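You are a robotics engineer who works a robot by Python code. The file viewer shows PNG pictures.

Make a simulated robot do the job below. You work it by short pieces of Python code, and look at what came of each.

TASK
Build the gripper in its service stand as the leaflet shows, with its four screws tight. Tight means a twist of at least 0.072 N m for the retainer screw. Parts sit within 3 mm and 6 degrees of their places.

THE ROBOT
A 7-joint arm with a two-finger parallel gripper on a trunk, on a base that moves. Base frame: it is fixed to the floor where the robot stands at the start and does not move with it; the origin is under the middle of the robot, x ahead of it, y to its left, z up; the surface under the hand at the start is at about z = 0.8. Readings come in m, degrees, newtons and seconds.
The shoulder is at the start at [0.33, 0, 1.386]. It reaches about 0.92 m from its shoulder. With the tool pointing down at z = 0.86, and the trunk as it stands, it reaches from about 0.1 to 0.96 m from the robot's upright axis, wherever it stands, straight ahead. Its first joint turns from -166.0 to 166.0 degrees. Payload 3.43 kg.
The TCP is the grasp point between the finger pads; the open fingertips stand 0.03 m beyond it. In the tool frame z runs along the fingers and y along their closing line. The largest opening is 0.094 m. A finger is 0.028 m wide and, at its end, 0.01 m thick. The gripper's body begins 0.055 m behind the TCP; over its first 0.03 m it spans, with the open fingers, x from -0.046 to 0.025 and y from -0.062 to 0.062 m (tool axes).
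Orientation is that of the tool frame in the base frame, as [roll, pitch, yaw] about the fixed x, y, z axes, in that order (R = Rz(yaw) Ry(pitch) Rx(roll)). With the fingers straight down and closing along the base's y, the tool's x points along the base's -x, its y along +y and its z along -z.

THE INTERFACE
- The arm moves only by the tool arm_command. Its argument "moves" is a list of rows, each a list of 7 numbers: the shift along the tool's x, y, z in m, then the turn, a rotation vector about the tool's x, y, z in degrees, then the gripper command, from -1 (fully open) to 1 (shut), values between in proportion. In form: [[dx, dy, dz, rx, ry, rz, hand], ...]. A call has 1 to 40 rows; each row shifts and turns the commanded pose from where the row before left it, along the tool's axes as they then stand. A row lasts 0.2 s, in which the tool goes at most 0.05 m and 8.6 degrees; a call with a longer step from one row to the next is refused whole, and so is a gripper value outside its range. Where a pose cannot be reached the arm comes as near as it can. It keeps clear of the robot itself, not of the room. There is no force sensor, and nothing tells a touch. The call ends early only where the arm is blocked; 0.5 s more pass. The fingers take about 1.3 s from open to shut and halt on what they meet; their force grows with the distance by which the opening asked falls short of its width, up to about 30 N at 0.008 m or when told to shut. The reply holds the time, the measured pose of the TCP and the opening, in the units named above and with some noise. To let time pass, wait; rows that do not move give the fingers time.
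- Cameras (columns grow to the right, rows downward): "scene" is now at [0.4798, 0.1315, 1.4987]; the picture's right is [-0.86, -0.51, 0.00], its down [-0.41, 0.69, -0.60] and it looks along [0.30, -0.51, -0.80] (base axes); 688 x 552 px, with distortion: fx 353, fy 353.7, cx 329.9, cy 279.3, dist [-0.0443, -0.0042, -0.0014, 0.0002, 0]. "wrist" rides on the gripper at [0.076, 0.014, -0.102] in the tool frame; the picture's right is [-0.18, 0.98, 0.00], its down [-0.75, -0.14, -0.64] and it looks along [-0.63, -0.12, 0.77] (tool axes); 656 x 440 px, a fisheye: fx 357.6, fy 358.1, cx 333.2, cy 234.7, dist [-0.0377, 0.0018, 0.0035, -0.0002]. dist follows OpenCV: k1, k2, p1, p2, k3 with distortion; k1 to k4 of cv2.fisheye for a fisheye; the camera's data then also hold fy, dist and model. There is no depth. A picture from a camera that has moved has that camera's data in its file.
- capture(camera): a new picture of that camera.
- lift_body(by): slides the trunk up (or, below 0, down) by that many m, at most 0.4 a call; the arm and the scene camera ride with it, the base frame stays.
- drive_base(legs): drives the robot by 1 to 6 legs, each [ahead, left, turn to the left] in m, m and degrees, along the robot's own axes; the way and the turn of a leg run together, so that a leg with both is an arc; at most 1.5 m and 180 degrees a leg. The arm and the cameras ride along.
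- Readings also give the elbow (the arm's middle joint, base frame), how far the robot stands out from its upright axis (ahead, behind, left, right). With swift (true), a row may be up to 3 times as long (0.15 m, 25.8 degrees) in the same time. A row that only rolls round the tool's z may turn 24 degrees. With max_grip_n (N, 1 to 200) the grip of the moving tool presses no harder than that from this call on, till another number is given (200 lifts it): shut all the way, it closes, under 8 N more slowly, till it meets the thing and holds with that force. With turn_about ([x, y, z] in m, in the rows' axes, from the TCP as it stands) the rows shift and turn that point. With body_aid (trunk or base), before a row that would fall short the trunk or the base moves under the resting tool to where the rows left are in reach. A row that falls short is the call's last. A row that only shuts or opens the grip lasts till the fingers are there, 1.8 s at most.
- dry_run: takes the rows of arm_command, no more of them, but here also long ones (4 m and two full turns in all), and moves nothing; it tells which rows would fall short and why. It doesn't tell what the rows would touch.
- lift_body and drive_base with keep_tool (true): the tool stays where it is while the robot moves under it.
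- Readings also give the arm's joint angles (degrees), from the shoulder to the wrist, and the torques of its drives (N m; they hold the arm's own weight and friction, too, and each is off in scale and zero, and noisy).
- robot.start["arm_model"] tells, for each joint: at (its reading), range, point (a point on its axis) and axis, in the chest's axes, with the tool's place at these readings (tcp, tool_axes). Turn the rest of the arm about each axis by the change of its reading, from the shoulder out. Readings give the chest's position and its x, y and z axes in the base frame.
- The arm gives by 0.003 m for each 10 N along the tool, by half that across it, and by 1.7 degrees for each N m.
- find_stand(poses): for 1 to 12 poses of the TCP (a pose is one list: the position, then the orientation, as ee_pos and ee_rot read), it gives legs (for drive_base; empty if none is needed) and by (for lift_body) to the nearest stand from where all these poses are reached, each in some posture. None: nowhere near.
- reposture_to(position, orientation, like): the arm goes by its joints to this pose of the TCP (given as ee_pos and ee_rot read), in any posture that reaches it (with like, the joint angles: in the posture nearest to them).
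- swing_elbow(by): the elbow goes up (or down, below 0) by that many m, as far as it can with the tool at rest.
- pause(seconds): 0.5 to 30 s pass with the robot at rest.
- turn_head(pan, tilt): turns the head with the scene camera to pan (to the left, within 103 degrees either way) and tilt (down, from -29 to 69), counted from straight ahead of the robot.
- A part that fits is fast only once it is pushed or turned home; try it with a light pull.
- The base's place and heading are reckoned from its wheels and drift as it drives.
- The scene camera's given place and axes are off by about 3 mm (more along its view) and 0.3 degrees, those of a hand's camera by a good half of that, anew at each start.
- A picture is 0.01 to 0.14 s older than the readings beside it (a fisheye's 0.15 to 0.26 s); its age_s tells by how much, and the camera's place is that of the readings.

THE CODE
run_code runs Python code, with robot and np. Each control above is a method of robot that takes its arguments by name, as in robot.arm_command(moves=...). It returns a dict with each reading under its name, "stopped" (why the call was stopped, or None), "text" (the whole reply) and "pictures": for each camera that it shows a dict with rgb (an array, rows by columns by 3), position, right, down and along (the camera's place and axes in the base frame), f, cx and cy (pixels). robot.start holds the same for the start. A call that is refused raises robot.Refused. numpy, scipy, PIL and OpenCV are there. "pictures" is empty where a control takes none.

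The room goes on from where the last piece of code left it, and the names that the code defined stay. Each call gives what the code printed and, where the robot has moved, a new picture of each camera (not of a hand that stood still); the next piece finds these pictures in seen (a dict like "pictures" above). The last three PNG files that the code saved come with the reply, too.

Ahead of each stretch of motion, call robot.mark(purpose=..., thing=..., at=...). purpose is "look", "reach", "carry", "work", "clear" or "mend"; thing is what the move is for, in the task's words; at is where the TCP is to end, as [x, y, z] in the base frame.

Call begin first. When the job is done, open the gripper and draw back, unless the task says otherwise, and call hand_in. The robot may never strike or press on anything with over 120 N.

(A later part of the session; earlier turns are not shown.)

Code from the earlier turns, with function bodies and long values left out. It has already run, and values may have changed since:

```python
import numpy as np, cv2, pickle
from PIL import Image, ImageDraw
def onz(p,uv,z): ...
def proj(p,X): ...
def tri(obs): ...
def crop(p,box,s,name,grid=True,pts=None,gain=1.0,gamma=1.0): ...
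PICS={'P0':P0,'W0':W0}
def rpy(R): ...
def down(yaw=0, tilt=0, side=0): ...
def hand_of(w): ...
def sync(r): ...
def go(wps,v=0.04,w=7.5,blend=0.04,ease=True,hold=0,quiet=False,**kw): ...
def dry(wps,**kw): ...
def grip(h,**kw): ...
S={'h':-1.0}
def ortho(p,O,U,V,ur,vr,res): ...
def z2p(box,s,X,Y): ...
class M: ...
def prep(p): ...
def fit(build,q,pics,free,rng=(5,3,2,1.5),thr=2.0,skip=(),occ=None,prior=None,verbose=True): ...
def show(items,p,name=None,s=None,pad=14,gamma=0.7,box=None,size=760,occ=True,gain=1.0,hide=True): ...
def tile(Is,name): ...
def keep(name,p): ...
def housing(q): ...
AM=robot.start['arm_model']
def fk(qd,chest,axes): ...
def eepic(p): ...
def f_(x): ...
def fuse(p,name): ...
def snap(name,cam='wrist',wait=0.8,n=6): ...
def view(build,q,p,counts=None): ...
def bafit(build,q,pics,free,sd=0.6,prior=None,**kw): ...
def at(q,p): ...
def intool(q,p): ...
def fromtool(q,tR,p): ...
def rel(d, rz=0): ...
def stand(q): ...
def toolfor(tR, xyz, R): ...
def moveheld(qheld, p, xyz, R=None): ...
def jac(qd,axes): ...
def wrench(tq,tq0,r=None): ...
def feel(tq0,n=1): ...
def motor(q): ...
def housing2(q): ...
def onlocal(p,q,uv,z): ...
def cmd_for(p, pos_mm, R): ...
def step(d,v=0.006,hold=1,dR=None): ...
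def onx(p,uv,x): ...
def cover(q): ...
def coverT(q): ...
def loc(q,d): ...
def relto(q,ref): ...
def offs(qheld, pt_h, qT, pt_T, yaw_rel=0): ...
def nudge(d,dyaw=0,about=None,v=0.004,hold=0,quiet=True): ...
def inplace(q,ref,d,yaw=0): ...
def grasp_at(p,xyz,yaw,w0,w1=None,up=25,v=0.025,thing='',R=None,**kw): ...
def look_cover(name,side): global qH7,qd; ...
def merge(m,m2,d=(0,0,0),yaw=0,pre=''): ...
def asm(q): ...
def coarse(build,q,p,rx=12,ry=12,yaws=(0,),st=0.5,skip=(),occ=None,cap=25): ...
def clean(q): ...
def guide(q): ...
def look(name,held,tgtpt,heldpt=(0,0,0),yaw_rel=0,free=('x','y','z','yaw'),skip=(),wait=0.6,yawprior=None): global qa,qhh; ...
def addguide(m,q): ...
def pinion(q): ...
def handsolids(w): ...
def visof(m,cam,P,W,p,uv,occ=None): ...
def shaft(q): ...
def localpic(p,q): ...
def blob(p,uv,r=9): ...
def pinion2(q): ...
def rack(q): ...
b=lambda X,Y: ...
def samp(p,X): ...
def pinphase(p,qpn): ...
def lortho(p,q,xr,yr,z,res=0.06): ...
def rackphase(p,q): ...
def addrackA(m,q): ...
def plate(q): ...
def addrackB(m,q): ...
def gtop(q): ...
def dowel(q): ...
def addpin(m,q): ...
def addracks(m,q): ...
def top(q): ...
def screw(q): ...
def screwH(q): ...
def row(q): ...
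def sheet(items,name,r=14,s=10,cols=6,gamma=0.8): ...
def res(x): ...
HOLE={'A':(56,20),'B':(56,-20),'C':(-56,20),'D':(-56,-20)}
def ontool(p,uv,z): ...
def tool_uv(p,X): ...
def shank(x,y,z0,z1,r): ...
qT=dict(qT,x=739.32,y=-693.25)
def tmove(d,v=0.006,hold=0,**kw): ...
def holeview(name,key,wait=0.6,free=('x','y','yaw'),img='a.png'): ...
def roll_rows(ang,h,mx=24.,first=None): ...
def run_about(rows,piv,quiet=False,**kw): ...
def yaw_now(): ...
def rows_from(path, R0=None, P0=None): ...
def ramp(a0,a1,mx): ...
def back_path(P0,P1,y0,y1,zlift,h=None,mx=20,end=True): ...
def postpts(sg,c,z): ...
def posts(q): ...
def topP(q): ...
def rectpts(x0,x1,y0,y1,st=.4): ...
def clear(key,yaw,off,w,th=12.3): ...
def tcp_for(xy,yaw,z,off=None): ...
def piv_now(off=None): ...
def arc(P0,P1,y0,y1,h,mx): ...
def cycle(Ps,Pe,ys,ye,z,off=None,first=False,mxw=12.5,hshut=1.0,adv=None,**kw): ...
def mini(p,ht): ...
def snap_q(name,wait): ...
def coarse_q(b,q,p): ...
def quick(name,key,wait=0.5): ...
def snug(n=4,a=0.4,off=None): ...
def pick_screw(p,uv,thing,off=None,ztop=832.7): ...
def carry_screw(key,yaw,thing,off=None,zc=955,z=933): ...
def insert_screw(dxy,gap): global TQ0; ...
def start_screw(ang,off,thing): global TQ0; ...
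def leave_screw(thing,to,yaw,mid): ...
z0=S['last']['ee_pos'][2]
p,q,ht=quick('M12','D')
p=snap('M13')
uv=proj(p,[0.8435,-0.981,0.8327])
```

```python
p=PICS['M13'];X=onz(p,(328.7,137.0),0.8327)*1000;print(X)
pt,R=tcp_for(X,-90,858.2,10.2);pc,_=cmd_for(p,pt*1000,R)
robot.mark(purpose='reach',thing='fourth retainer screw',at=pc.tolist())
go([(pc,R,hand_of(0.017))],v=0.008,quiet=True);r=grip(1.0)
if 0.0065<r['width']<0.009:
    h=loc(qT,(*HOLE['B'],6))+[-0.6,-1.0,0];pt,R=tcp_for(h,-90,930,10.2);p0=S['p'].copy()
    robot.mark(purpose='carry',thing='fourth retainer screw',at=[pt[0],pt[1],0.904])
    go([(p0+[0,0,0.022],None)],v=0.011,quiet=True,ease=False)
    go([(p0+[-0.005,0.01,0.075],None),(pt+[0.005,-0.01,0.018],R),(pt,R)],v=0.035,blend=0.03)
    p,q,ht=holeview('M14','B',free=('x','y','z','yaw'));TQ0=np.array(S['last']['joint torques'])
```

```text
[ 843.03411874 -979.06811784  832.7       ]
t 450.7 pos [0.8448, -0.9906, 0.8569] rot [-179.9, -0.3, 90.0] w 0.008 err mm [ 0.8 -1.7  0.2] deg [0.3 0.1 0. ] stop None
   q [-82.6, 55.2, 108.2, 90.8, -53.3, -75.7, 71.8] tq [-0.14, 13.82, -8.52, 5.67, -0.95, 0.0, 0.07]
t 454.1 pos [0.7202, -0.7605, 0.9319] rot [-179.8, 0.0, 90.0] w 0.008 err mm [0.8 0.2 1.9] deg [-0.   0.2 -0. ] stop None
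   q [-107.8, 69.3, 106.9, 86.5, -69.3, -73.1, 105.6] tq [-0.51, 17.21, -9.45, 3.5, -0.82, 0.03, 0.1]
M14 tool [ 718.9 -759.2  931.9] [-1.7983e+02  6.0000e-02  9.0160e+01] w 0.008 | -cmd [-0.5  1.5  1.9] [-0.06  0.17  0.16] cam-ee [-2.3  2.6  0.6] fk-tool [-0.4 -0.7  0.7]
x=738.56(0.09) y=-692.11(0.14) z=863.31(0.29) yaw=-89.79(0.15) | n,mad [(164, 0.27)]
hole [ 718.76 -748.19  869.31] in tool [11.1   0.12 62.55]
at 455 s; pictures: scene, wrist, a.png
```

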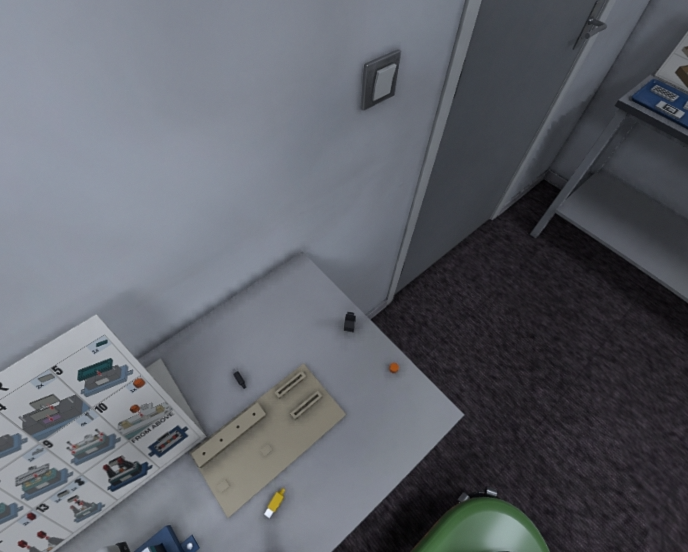

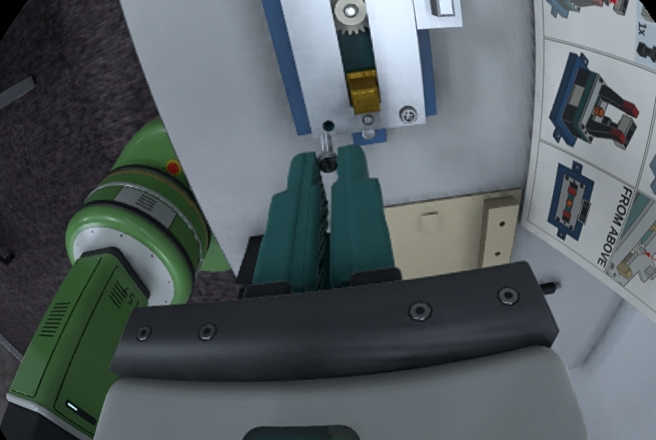

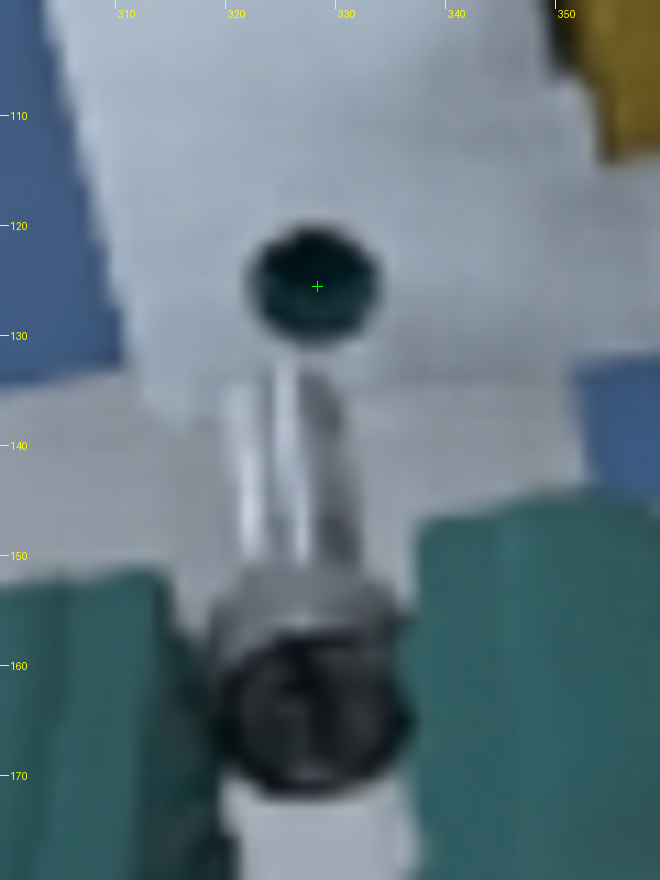

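```python
print(ontool(p,(327.9,164.5),25).round(2),ontool(p,(325.3,132.3),54).round(2),ontool(p,(325.5,137),53).round(2))
tmove((2.0,1.55,6.0))
p,q,ht=holeview('M15','B',free=('x','y','z','yaw'));TQ0=np.array(S['last']['joint torques'])
```

```text
[9.11e+00 2.00e-02 2.50e+01] [11.3  -1.21 54.  ] [ 9.26 -1.49 53.  ]
M15 tool [ 721.  -757.6  925.4] [-1.7977e+02  1.0000e-02  9.0120e+01] w 0.008 | -cmd [0.1 1.  1.4] [-0.01  0.23  0.12] cam-ee [-1.   1.7  0.3] fk-tool [-0.4 -1.3  0.6]
x=738.02(0.07) y=-692.01(0.14) z=862.81(0.29) yaw=-89.78(0.13) | n,mad [(171, 0.28)]
hole [ 718.24 -748.09  868.81] in tool [ 9.57 -2.51 56.56]
at 456 s; pictures: scene, wrist, a.png
```

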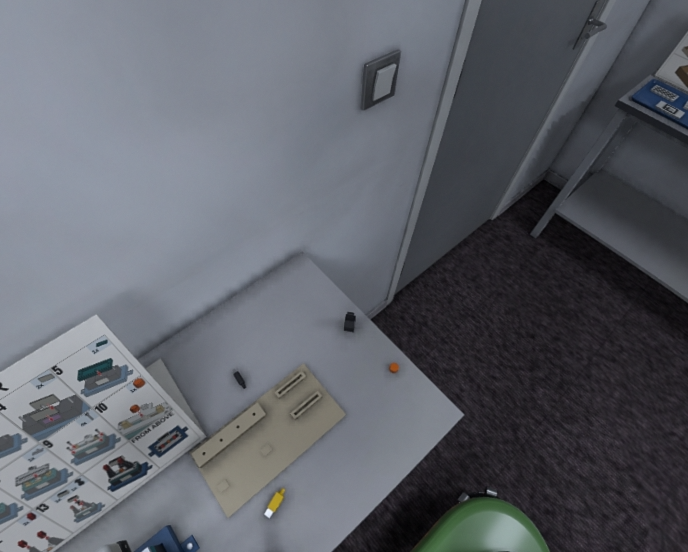

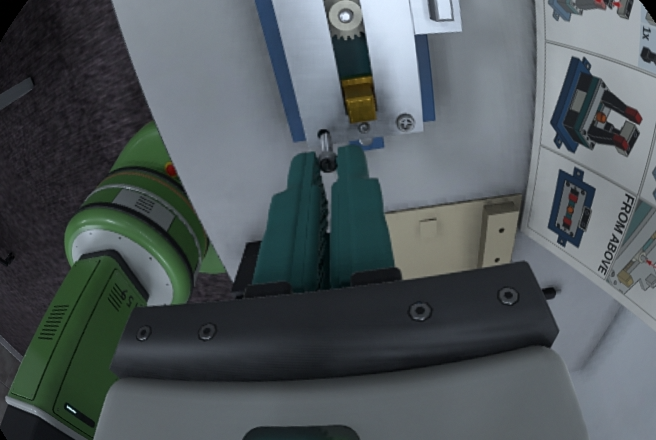

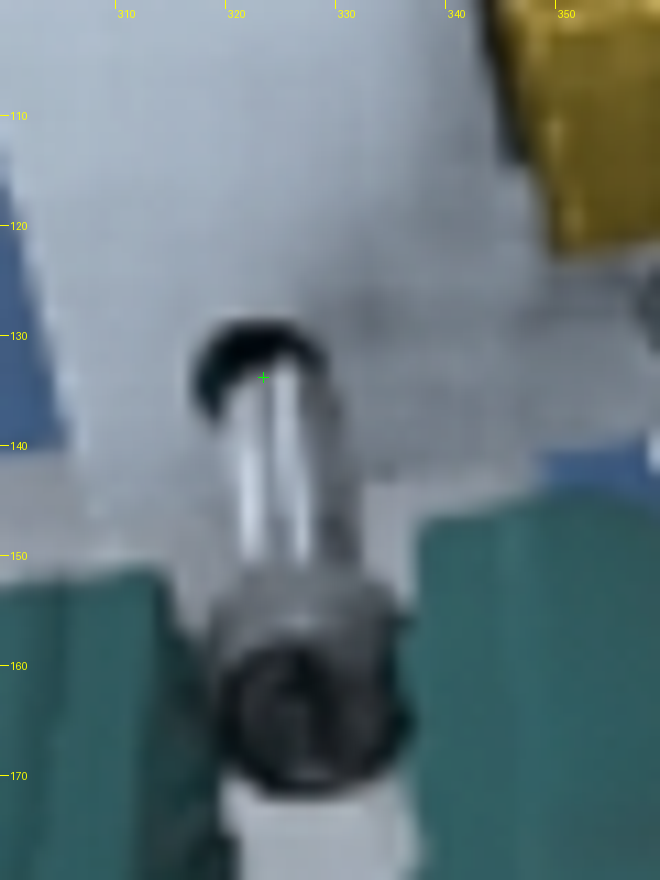

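```python
d=S['R']@np.array([0.3,-1.1,0])
step([d[0],d[1],-1.0],v=0.004,hold=0)
F,e=step([0,0,-5.0],v=0.004)
if F[2]<4.5:
    d=S['R']@np.array([0,-1.3,0]);z0=S['last']['ee_pos'][2]
    go([(S['p']+np.array([d[0],d[1],-5])/1000,None),(S['p']+np.array([d[0],d[1],-18.5])/1000,None)],v=0.005,quiet=True,hold=1);feel(TQ0)
    print('went down',(z0-S['last']['ee_pos'][2])*1000)
p,q,ht=quick('M16','B');feel(TQ0);mini(p,ht).save('a.png')
```

```text
cmd [ 719.8 -758.4  923. ] ee-cmd [0.2 0.3 0.3] w 0.008 F [-1.  -0.6  0.3] M [ 0.11 -0.18 -0.03]
cmd [ 719.8 -758.4  918. ] ee-cmd [ 0.7 -0.3  1.2] w 0.008 F [-0.1 -1.3  1.3] M [ 0.33 -0.22 -0.01]
   F [-0.4 -1.5  2.9] M [ 0.27 -0.3  -0.01]
went down 17.80000000000004
    M16 hole in tool [ 9.34  0.1  32.27] tq [-0.88, 18.06, -8.48, 3.15, -0.58, -0.22, 0.09]
   F [1.5 0.  1.4] M [-0.16  0.04 -0.02]
at 459 s; pictures: scene, wrist, a.png
```

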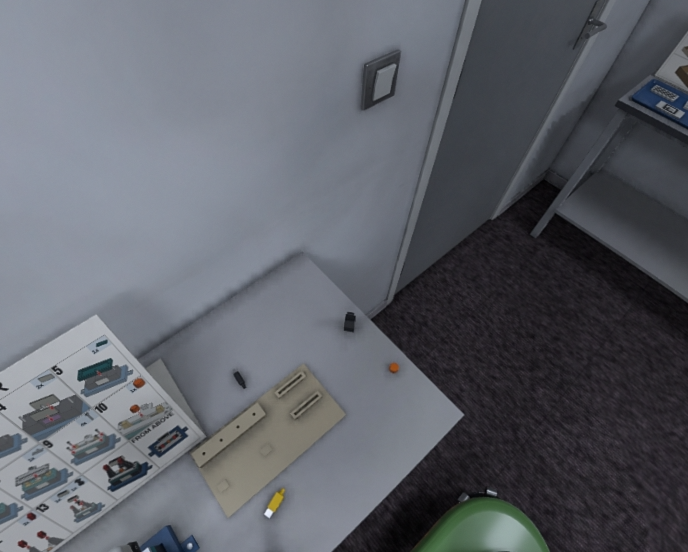

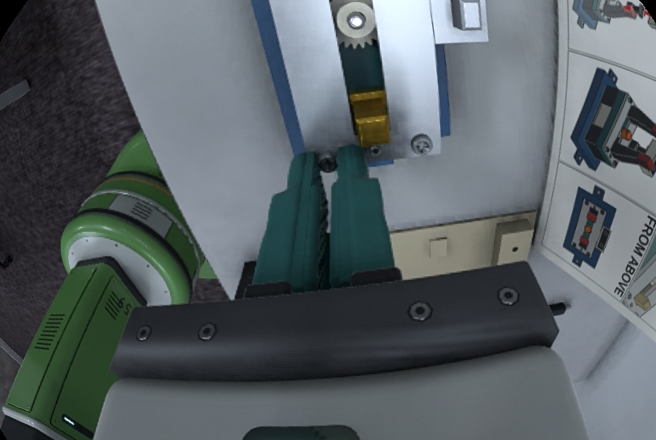

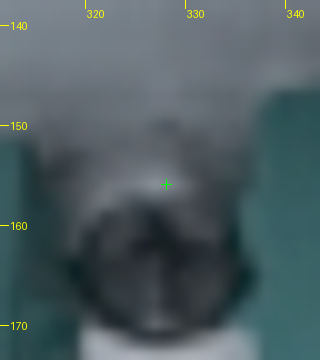

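```python
print(np.round(AM['point'],3).tolist(),np.round(AM['axis'],2).tolist(),AM['at'],AM['tcp'],np.round(AM['tool_axes'],2).tolist())
def s4(X,Y): return z2p((170,400),5,X,Y)
def p0_(X,Y): return z2p((120,400),5,X,Y)
for nm,a,b,z in[('butt',s4(690,562),p0_(750,225),.817),('hole',s4(666,505),p0_(728,263),.833),('neck',s4(582,272),p0_(572,512),.813),('tip',s4(492,58),None,.803)]:
    print(nm,onz(PICS['S4'],a,z).round(4),onz(PICS['P0'],b,z).round(4) if b else '')
print('width',np.linalg.norm(onz(PICS['S4'],s4(630,525),.817)-onz(PICS['S4'],s4(720,490),.817)),np.linalg.norm(onz(PICS['P0'],p0_(685,250),.817)-onz(PICS['P0'],p0_(765,300),.817)))
def ee(pos,R): return [*map(float,pos),*map(float,rpy(R))]
Rp=down(-90,-55);print(Rp.round(2))
poses=[ee((0.64,0.06,0.825),Rp),ee((0.72,-0.637,1.08),down(0)),ee((0.76,-0.749,1.08),down(0))]
print(robot.find_stand(poses=poses)['text'])
```

```text
[[-0.0, -0.0, 0.1], [-0.0, -0.0, 0.0], [0.037, 0.104, -0.014], [0.159, 0.333, -0.053], [0.263, 0.296, -0.07], [0.395, 0.106, -0.092], [0.395, 0.106, -0.162]] [[0.0, 0.0, -1.0], [0.94, -0.34, 0.0], [0.34, 0.93, -0.13], [-0.18, -0.07, -0.98], [0.77, -0.63, -0.1], [-0.63, -0.78, -0.0], [0.0, 0.0, -1.0]] [-70.22, 82.58, 98.5, 108.21, -80.25, -84.33, -39.06] [0.3954, 0.1056, -0.2969] [[-1.0, -0.0, -0.0], [-0.0, 1.0, 0.0], [0.0, 0.0, -1.0]]
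butt [0.6348 0.0634 0.817 ] [0.6432 0.0688 0.817 ]
hole [0.6341 0.0794 0.833 ] [0.6386 0.0843 0.833 ]
neck [0.6389 0.1703 0.813 ] [0.6418 0.1736 0.813 ]
tip [0.6384 0.2704 0.803 ] 
width 0.03263576656723272 0.03431046783500837
[[-0.    1.   -0.  ]
 [ 0.57  0.    0.82]
 [ 0.82  0.   -0.57]]
legs: [[0.0, 0.525, 0.0]]
by: -0.3
at 459 s; pictures: scene, wrist
```

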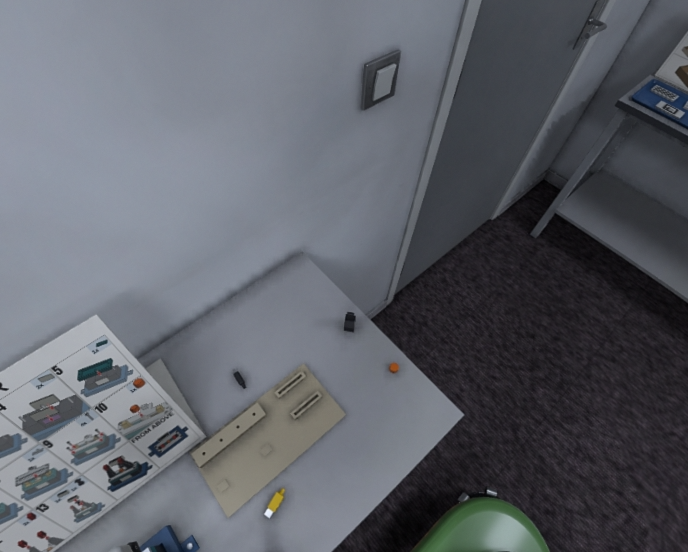

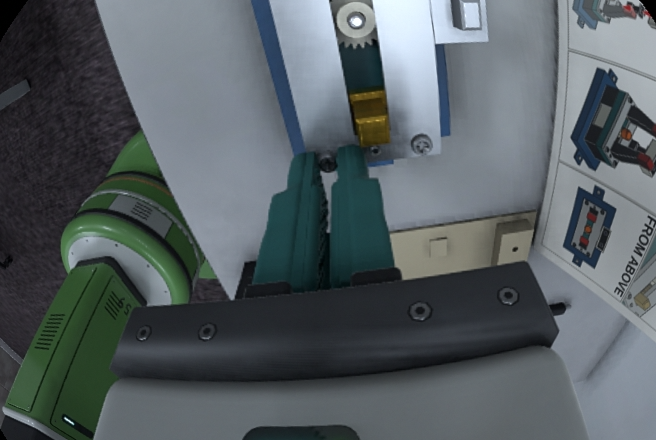

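```python
robot.mark(purpose='clear',thing='fourth retainer screw',at=[0.69,-0.75,0.98])
grip(hand_of(0.013),quiet=True)
p0=S['p'].copy()
go([(p0+[0,0,0.028],None),((0.675,-0.745,0.985),down(-90,-15),hand_of(0.056))],v=0.035,blend=0.02)
p=snap('N0',wait=0.5)
robot.mark(purpose='reach',thing='screwdriver',at=[0.64,0.075,0.83])
r=robot.drive_base(legs=[[0.0,0.70,0.0]]);print(r['text']);r=robot.pause(seconds=0.6);sync(r)
p=snap('N1',wait=0)
```

```text
t 461.7 pos [0.6736, -0.7462, 0.986] rot [179.9, -15.2, 90.1] w 0.0559 err mm [-1.4 -1.2  1. ] deg [ 0.2  -0.1   0.07] stop None
   q [-115.2, 77.7, 108.8, 104.3, -57.2, -73.9, 93.1] tq [0.34, 16.33, -9.96, 2.74, -0.69, -0.11, 0.15]
N0 tool [ 673.4 -745.9  985.8] [179.98 -15.12  90.13] w 0.0559 | -cmd [-1.6 -0.9  0.8] [ 0.12 -0.02  0.12] cam-ee [-0.5  0.7 -0.2] fk-tool [ 0.8 -1.1  0.6]
time: 467.4
ee_pos: [0.6609, -0.0285, 0.9864]
ee_rot: [180.0, -15.1, 90.5]
width: 0.0559
joint angles: [-115.2, 77.6, 108.8, 104.2, -57.3, -73.9, 93.2]
joint torques: [0.05, 16.95, -9.93, 3.33, -0.45, -0.07, 0.01]
elbow: [0.3505, -0.0996, 1.2953]
trunk travel left (down, up): [-0.581, 0.029]
robot x, y, heading: [0.1481, -0.4395, 1.2]
stands out: [0.57, 0.45, 0.476, 0.342]
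chest position: [0.4778, -0.4367, 1.3864]
chest axes: [[0.9998, 0.02, -0.0001], [-0.02, 0.9998, 0.0], [0.0001, 0.0, 1.0]]
head pan, tilt: [-40.0, 58.0]
N1 tool [660.9 -27.6 986.6] [179.94 -15.15  90.52] w 0.0559 | -cmd [-0.   0.8  0.2] [ 0.05 -0.06  0.01] cam-ee [-0.   1.7  0.3] fk-tool [ 0.5 -1.3  0.2]
at 468 s; pictures: scene, wrist
```

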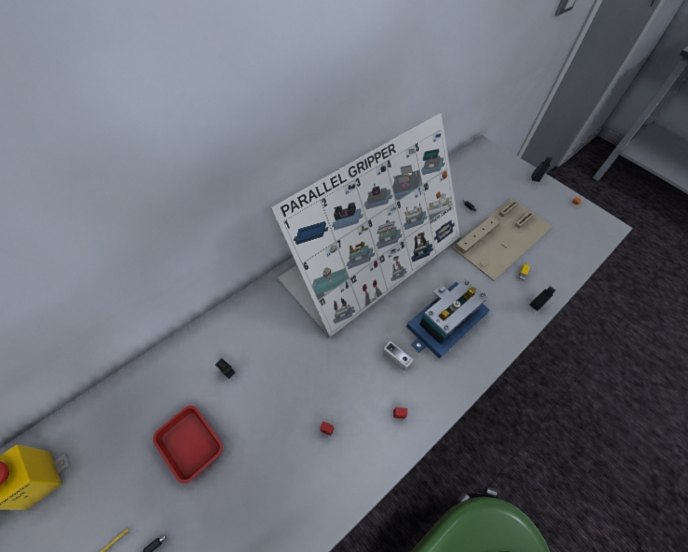

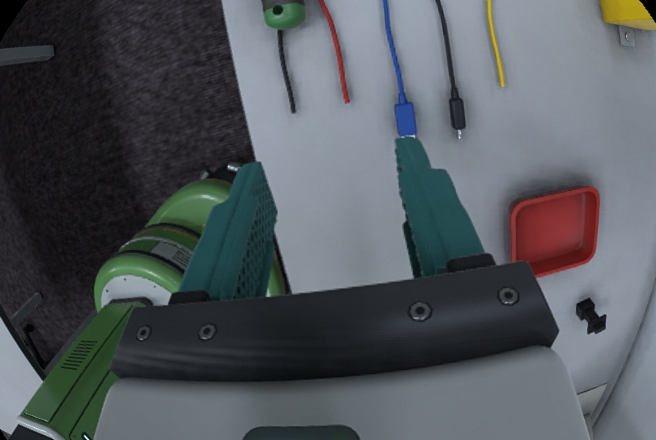

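```python
Sc=snap('N1s',cam='scene',wait=0)
print(onz(PICS['N1'],(285,27),0.817))
print(onz(Sc,[(450,329),(453,284),(475,290),(428,317)],0.873).round(3))
def Rt(t,yaw=-90): return down(yaw,t)
Gp=np.array([0.638,0.081,0.8335])
for piv in [(0.66,-0.15),(0.66,-0.25),(0.70,-0.25),(0.64,-0.55)]:
    wp=[(Gp-0.06*Rt(-45)[:,2],Rt(-45)),(Gp,Rt(-45)),(Gp+[0,-0.01,0.05],Rt(-40)),((0.65,(0.08+piv[1])/2,1.0),Rt(0)),((piv[0],piv[1]+0.016,1.01),Rt(45)),((piv[0],piv[1],0.99),Rt(0)),((piv[0],piv[1],1.10),Rt(0)),((0.735,-0.745,1.10),down(-60))]
    print(piv);dry(wp,v=0.12,w=20)
```

```text
[0.63173357 0.07459459 0.817     ]
[[ 0.709 -0.634  0.873]
 [ 0.772 -0.716  0.873]
 [ 0.734 -0.741  0.873]
 [ 0.753 -0.62   0.873]]
(0.66, -0.15)
16 every row is in reach
(0.66, -0.25)
16 every row is in reach
(0.7, -0.25)
15 every row is in reach
(0.64, -0.55)
14 every row is in reach
at 468 s; pictures: scene, wrist
```

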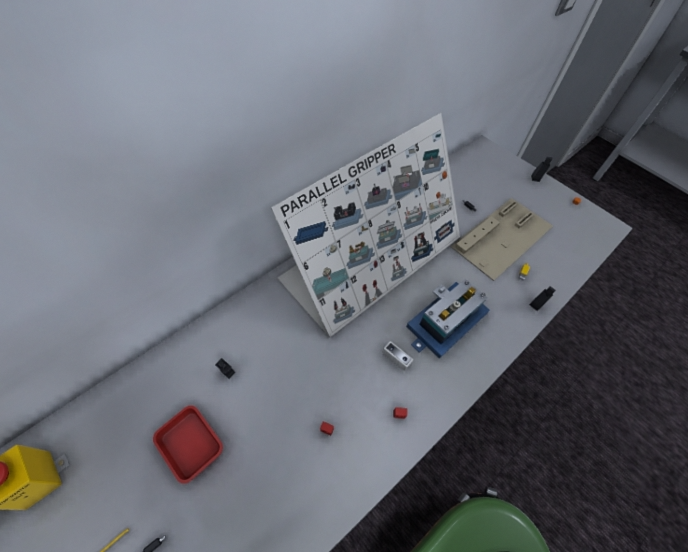

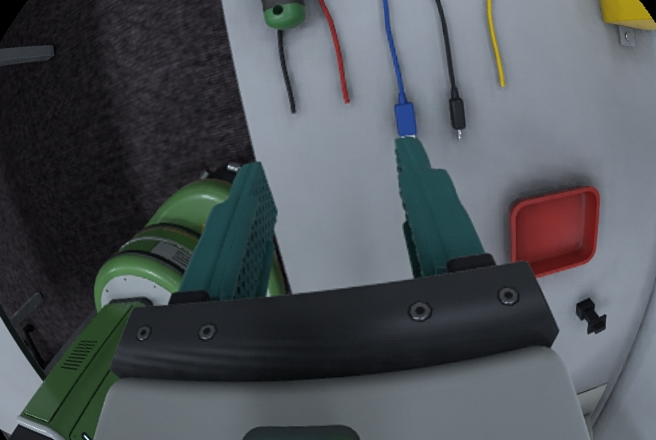

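```python
Gp=np.array([0.632,0.0746+0.030-0.0148,0.8335])
robot.mark(purpose='reach',thing='screwdriver',at=Gp.tolist())
go([(Gp-0.062*Rt(-45)[:,2]+[0,0,0.008],Rt(-45),hand_of(0.05))],v=0.03,w=6)
p=snap('N2')
Image.fromarray(p['rgb']).resize((1312,880),Image.LANCZOS).save('a.png')
```

```text
t 469.5 pos [0.6316, 0.0451, 0.8842] rot [-179.8, -44.8, 89.9] w 0.0502 err mm [-0.4 -0.9 -1.1] deg [-0.2   0.14  0.04] stop None
   q [-114.1, 68.1, 120.5, 96.8, -13.1, -68.5, 75.7] tq [-0.43, 15.94, -8.62, 3.98, 0.22, -0.23, 0.05]
N2 tool [631.1  46.  884.7] [-179.81  -44.75   89.93] w 0.0502 | -cmd [-0.9  0.1 -0.7] [-0.25  0.14  0.07] cam-ee [-1.1  2.5  0.5] fk-tool [ 0.7 -0.7  1.2]
at 470 s; pictures: scene, wrist, a.png
```

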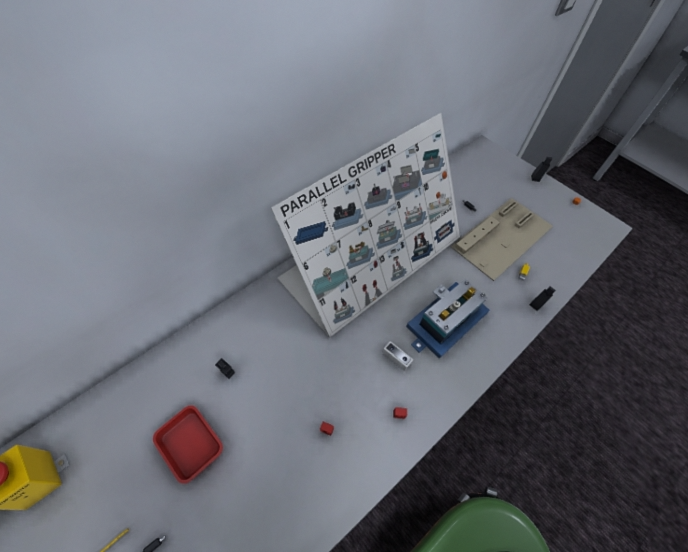

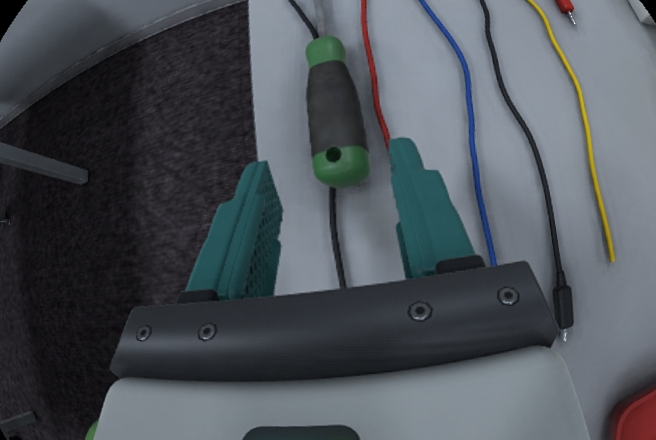

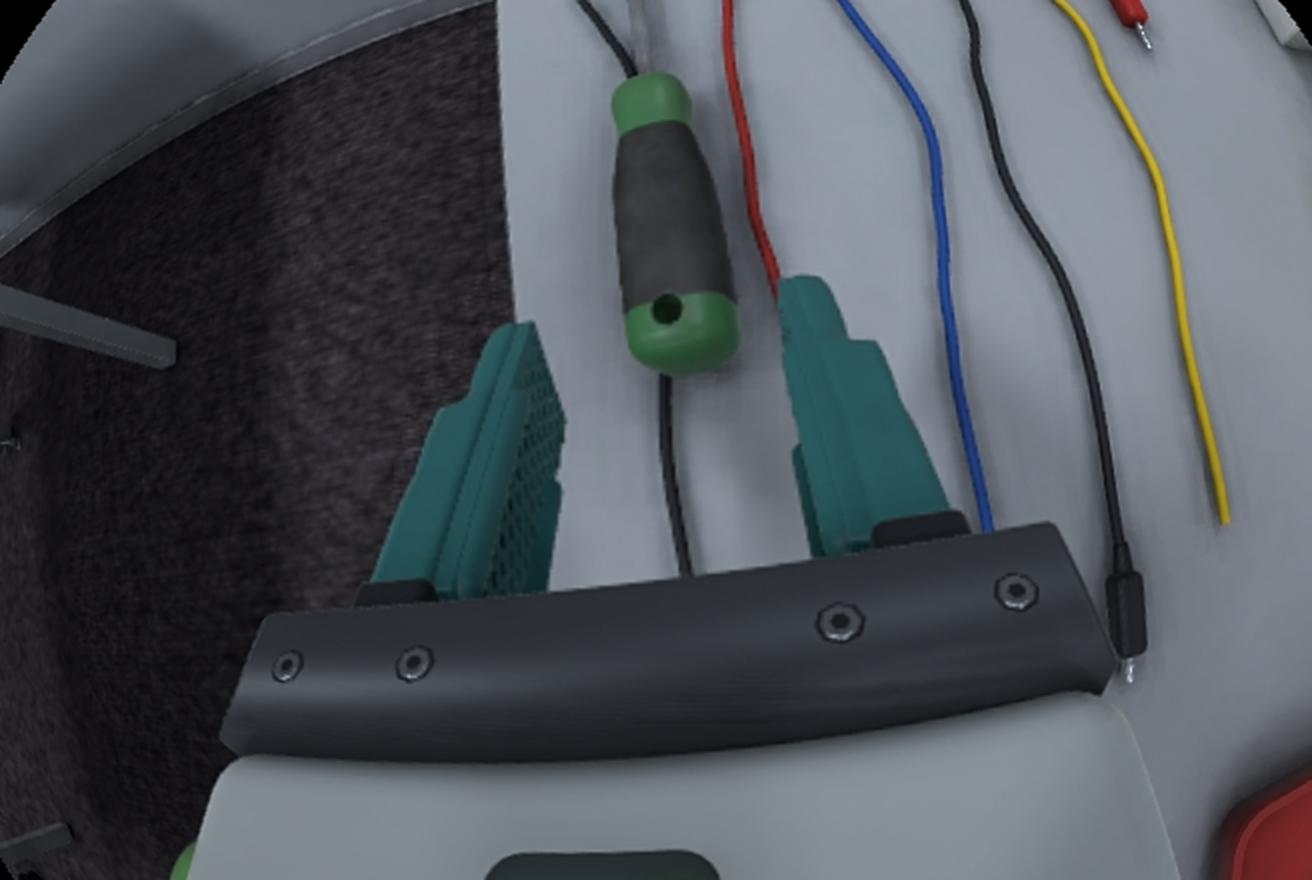

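```python
p=PICS['N2']
X,e=tri([(PICS['N1'],(277.6,9.7)),(p,(333.2,153.8))]);print('hole',X,e)
O=np.array([0.60,0.23,0.816]);I=Image.fromarray(ortho(p,O,np.array([1,0,0]),np.array([0,1,0]),(0,0.085),(-0.17,0.0),0.00016));D=ImageDraw.Draw(I);print(I.size)
I.save('a.png')
crop(PICS['N1'],(250,0,320,40),12,'b.png',gamma=0.8)
crop(p,(290,20,390,200),6,'c.png',gamma=0.7)
```

```text
hole [0.63014659 0.08844947 0.8294239 ] [array([-0.4, -0.2]), array([0.6, 0.4])]
(532, 1063)
at 470 s; pictures: a.png, b.png, c.png
```

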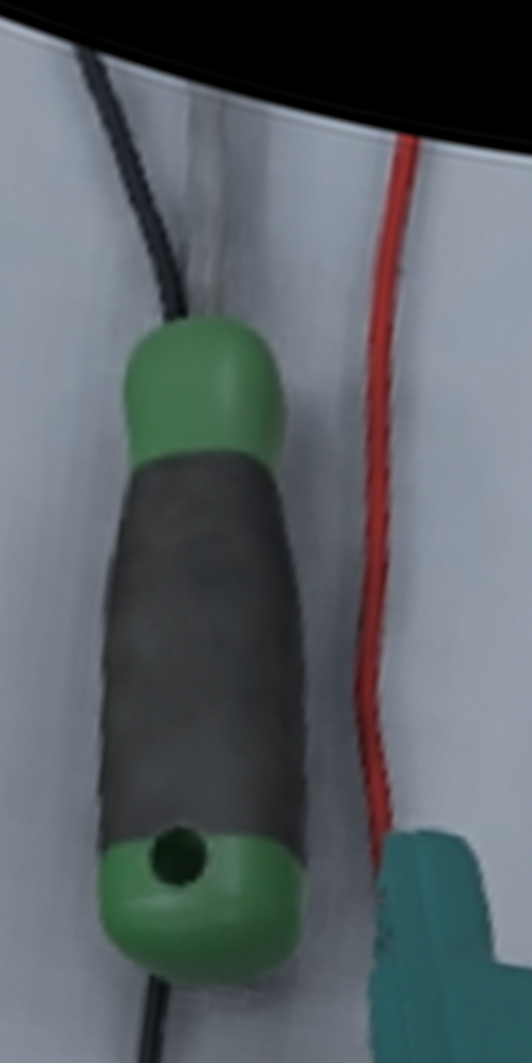

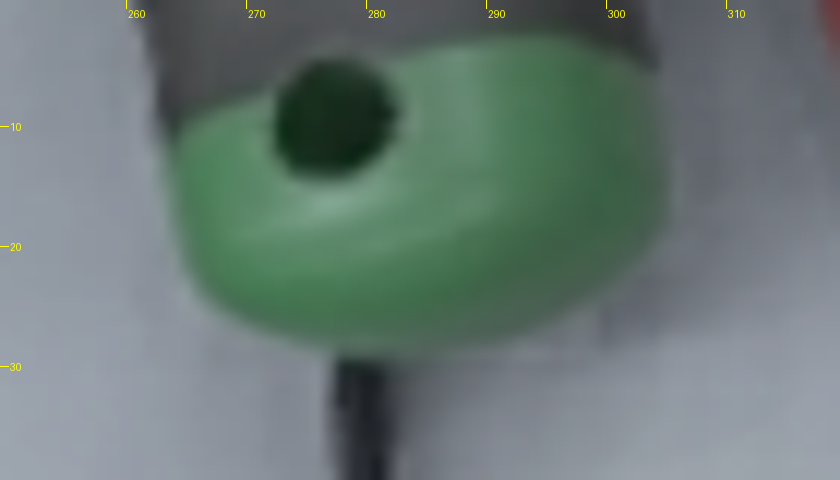

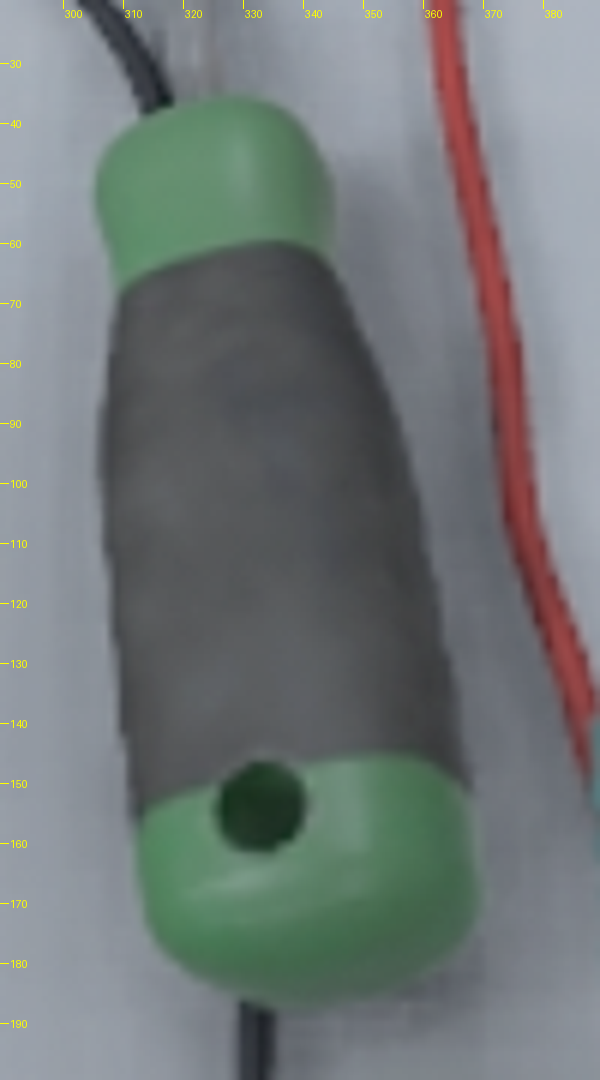

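```python
SD0=dict(butt=np.array([632.5,72.4,815.0]),pic='N2')
Rg=Rt(-25);C=np.array([0,0,23.8])
Gt=np.array([632.5,72.4+23.5,815.0])-Rg@C
pc,_=cmd_for(PICS['N2'],Gt,Rg);print(Gt,pc);SD0['cmd']=pc.copy()
robot.mark(purpose='reach',thing='screwdriver',at=pc.tolist())
go([(pc-0.028*Rg[:,2],Rg,hand_of(0.044)),(pc,Rg,hand_of(0.040))],v=0.012,w=5,blend=0.01)
p=snap('N3',wait=0.5)
r=grip(1.0)
p=snap('N4',wait=0.5)
tile([crop(PICS[k],(240,0,420,240),4,None,gamma=0.7) for k in('N3','N4')],'a.png')
```

```text
[632.5         85.84168537 836.57012533] [0.63336237 0.08576379 0.83724254]
t 472.4 pos [0.6335, 0.0848, 0.8367] rot [-179.9, -25.3, 89.9] w 0.0403 err mm [ 0.1 -1.  -0.5] deg [ 0.3   0.09 -0.06] stop None
   q [-108.3, 67.9, 117.4, 71.3, -45.5, -49.6, 100.8] tq [-0.49, 19.1, -8.25, 2.5, -0.28, 0.14, 0.04]
N3 tool [632.2  85.7 837.2] [-179.92  -25.33   89.99] w 0.0403 | -cmd [-1.2 -0.  -0. ] [0.33 0.07 0.02] cam-ee [-2.2  2.1  1. ] fk-tool [ 1.4 -0.3  0.6]
t 473.7 pos [0.6334, 0.0849, 0.8364] rot [180.0, -25.2, 90.0] w 0.0326 err mm [ 0.  -0.9 -0.8] deg [ 0.2 -0.  -0. ] stop None
   q [-108.3, 67.8, 117.4, 71.2, -45.5, -49.6, 100.8] tq [0.09, 19.21, -8.23, 2.4, -0.34, 0.06, 0.07]
N4 tool [632.3  85.9 836.9] [-179.96  -25.28   89.99] w 0.0326 | -cmd [-1.1  0.1 -0.4] [0.28 0.03 0.01] cam-ee [-2.2  2.   1.1] fk-tool [ 1.  -0.8  0.1]
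at 474 s; pictures: scene, wrist, a.png
```

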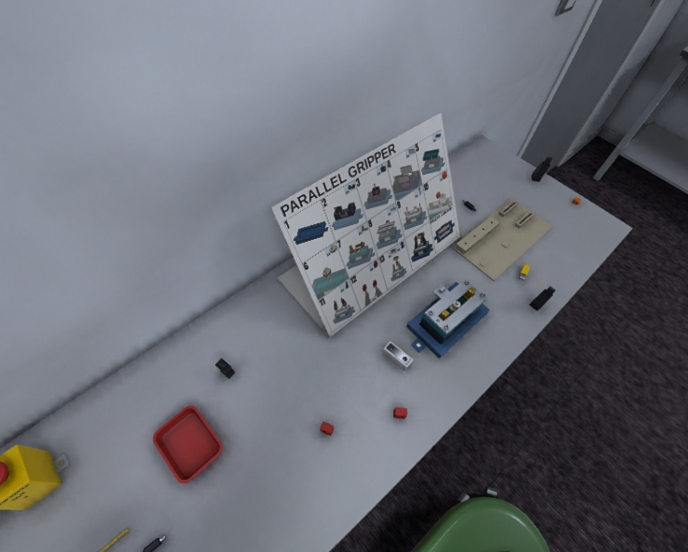

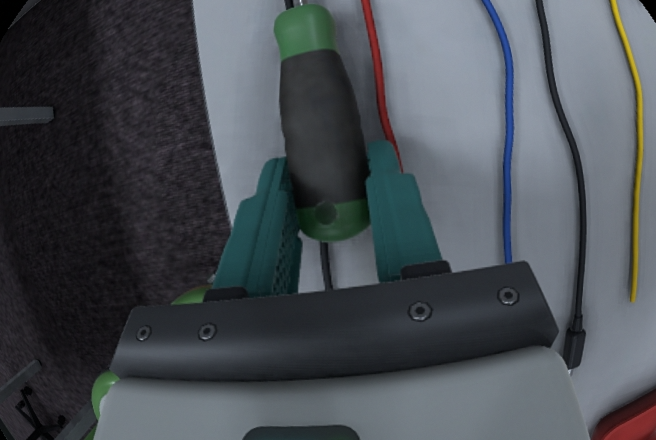

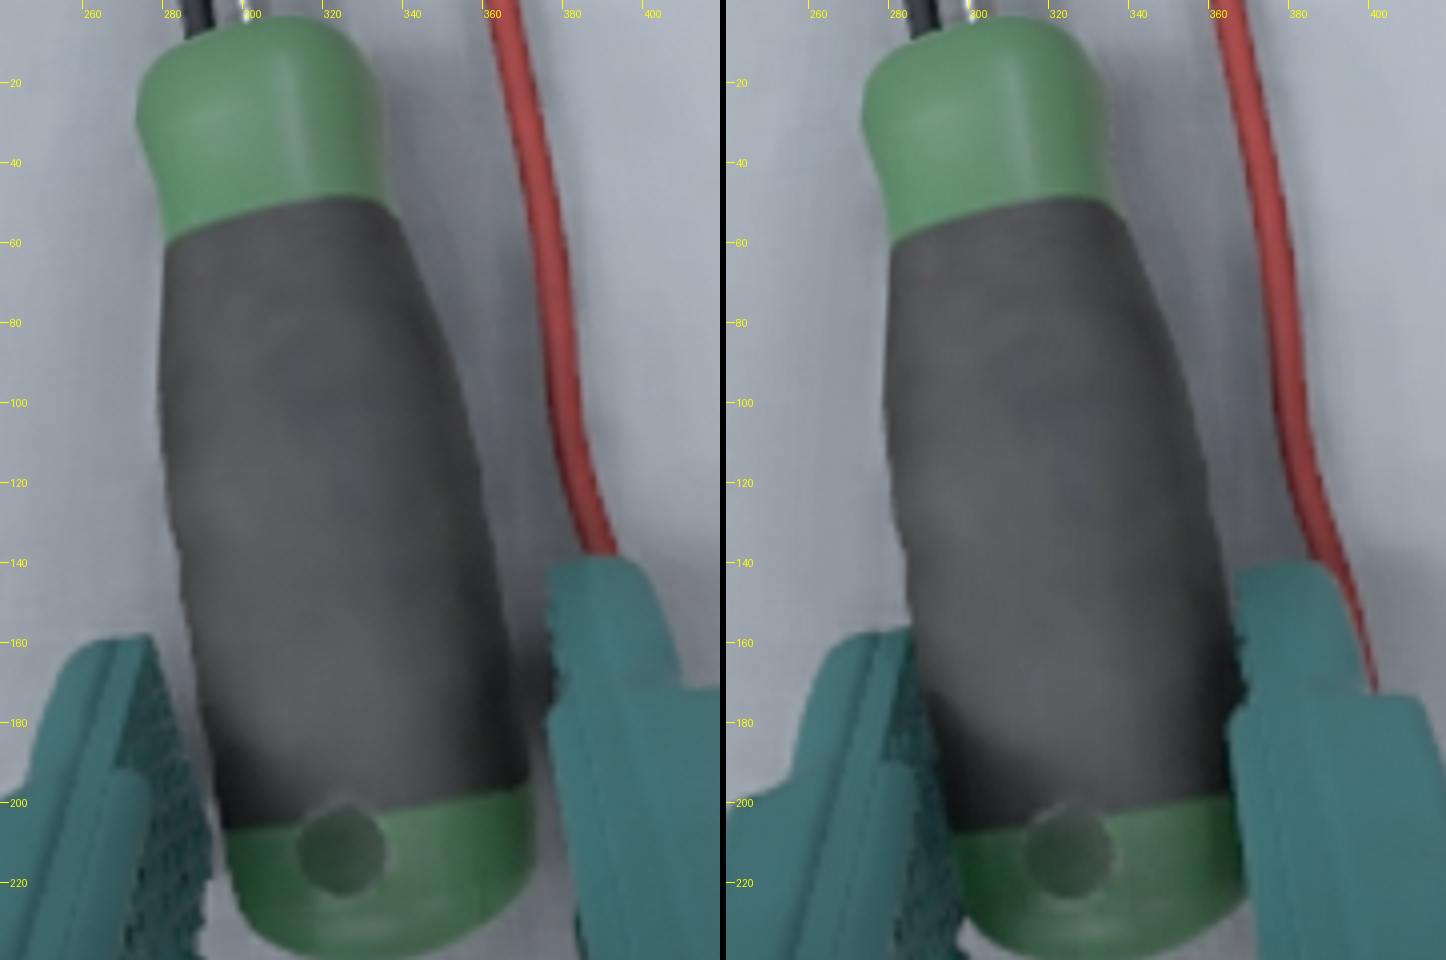

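```python
def cp(X,tilt,C=C,yaw=-90):
    R=down(yaw,tilt);return ((np.array(X,float)-R@C)/1000,R)
X0=S['p']*1000+S['R']@C;print(X0)
robot.mark(purpose='carry',thing='screwdriver',at=cp((670,-200,985),65)[0].tolist())
go([cp(X0+[0,0,25],-24)],v=0.012,quiet=True)
p=snap('N5',wait=0.5)
d=np.abs(p['rgb'][10:230,290:350].astype(float)-PICS['N4']['rgb'][10:230,290:350]).mean();print(d)
tile([crop(PICS[k],(240,0,420,250),3.5,None,gamma=0.7) for k in('N4','N5')],'a.png')
```

```text
[633.36237471  95.82210371 815.67241949]
N5 tool [634.5  86.1 861.5] [179.83 -24.21  89.91] w 0.0326 | -cmd [ 1.2 -0.  -0.9] [ 0.21 -0.16 -0.16] cam-ee [-2.1  2.  -0.5] fk-tool [-0.2 -0.2  0.9]
2.7115656565656567
at 476 s; pictures: scene, wrist, a.png
```

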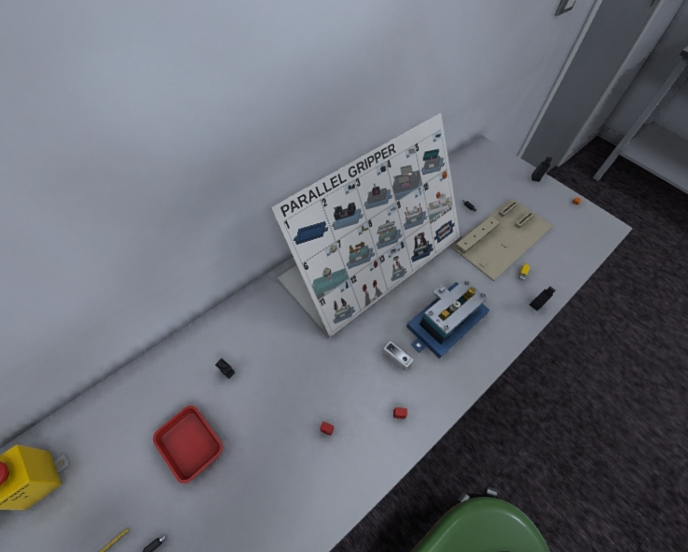

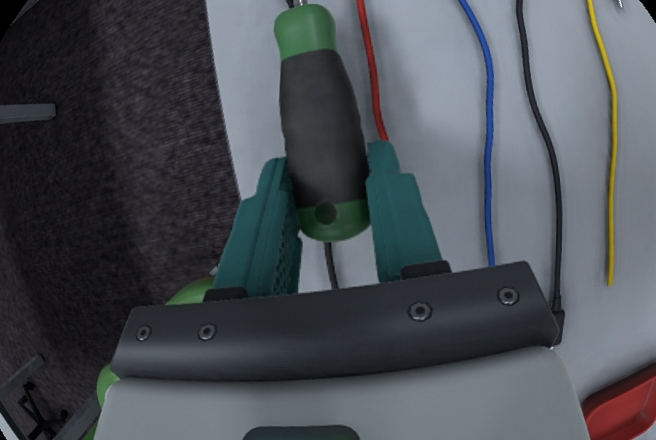

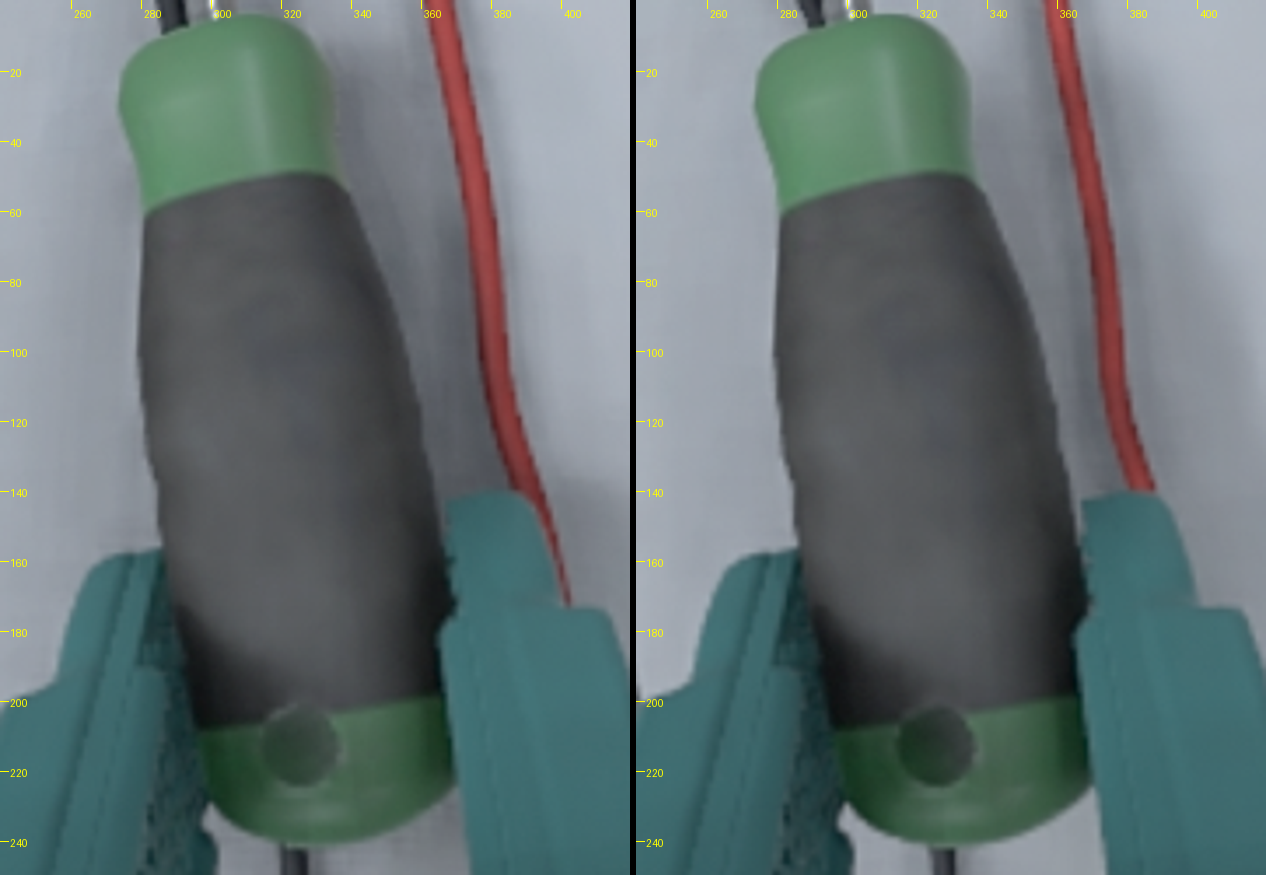

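```python
wp=[cp((640,50,905),-5),cp((650,-30,968),20),cp((662,-130,1008),45),cp((670,-220,1008),65),cp((670,-220,993),65)]
dry(wp+[cp((670,-220,980),30),cp((670,-220,975),0)],v=0.035,w=6,blend=0.03)
go(wp,v=0.03,w=6,blend=0.03)
p=snap('N6',wait=0.7);TQ0=np.array(S['last']['joint torques']);print(S['last']['elbow'])
Sc=snap('N6s',cam='scene',wait=0)
uv=proj(Sc,[[0.67,-0.22,0.809],[0.67,-0.22,0.90],[0.67,-0.22,0.993]]);print(uv)
crop(Sc,(200,430,400,552),6,'a.png',gamma=0.8,pts=uv)
```

```text
28 every row is in reach
t 480.2 pos [0.6703, -0.1993, 1.0023] rot [-179.9, 64.8, 90.0] w 0.0326 err mm [ 0.3 -0.9 -0.8] deg [ 0.2   0.04 -0.09] stop None
   q [-113.4, 60.1, 111.5, 79.9, -119.2, -98.7, 121.3] tq [-0.08, 16.27, -8.81, 4.9, -1.49, -0.68, 0.11]
N6 tool [ 669.9 -198.  1002.6] [180.    64.71  89.94] w 0.0326 | -cmd [-0.1  0.4 -0.5] [ 0.29 -0.   -0.06] cam-ee [-0.6  2.2  0.4] fk-tool [ 0.8 -2.6  1.4]
[0.3781, -0.136, 1.1883]
[[288.78640618 506.27321904]
 [282.39816344 507.863582  ]
 [273.43077869 510.08129305]]
at 481 s; pictures: scene, wrist, a.png
```

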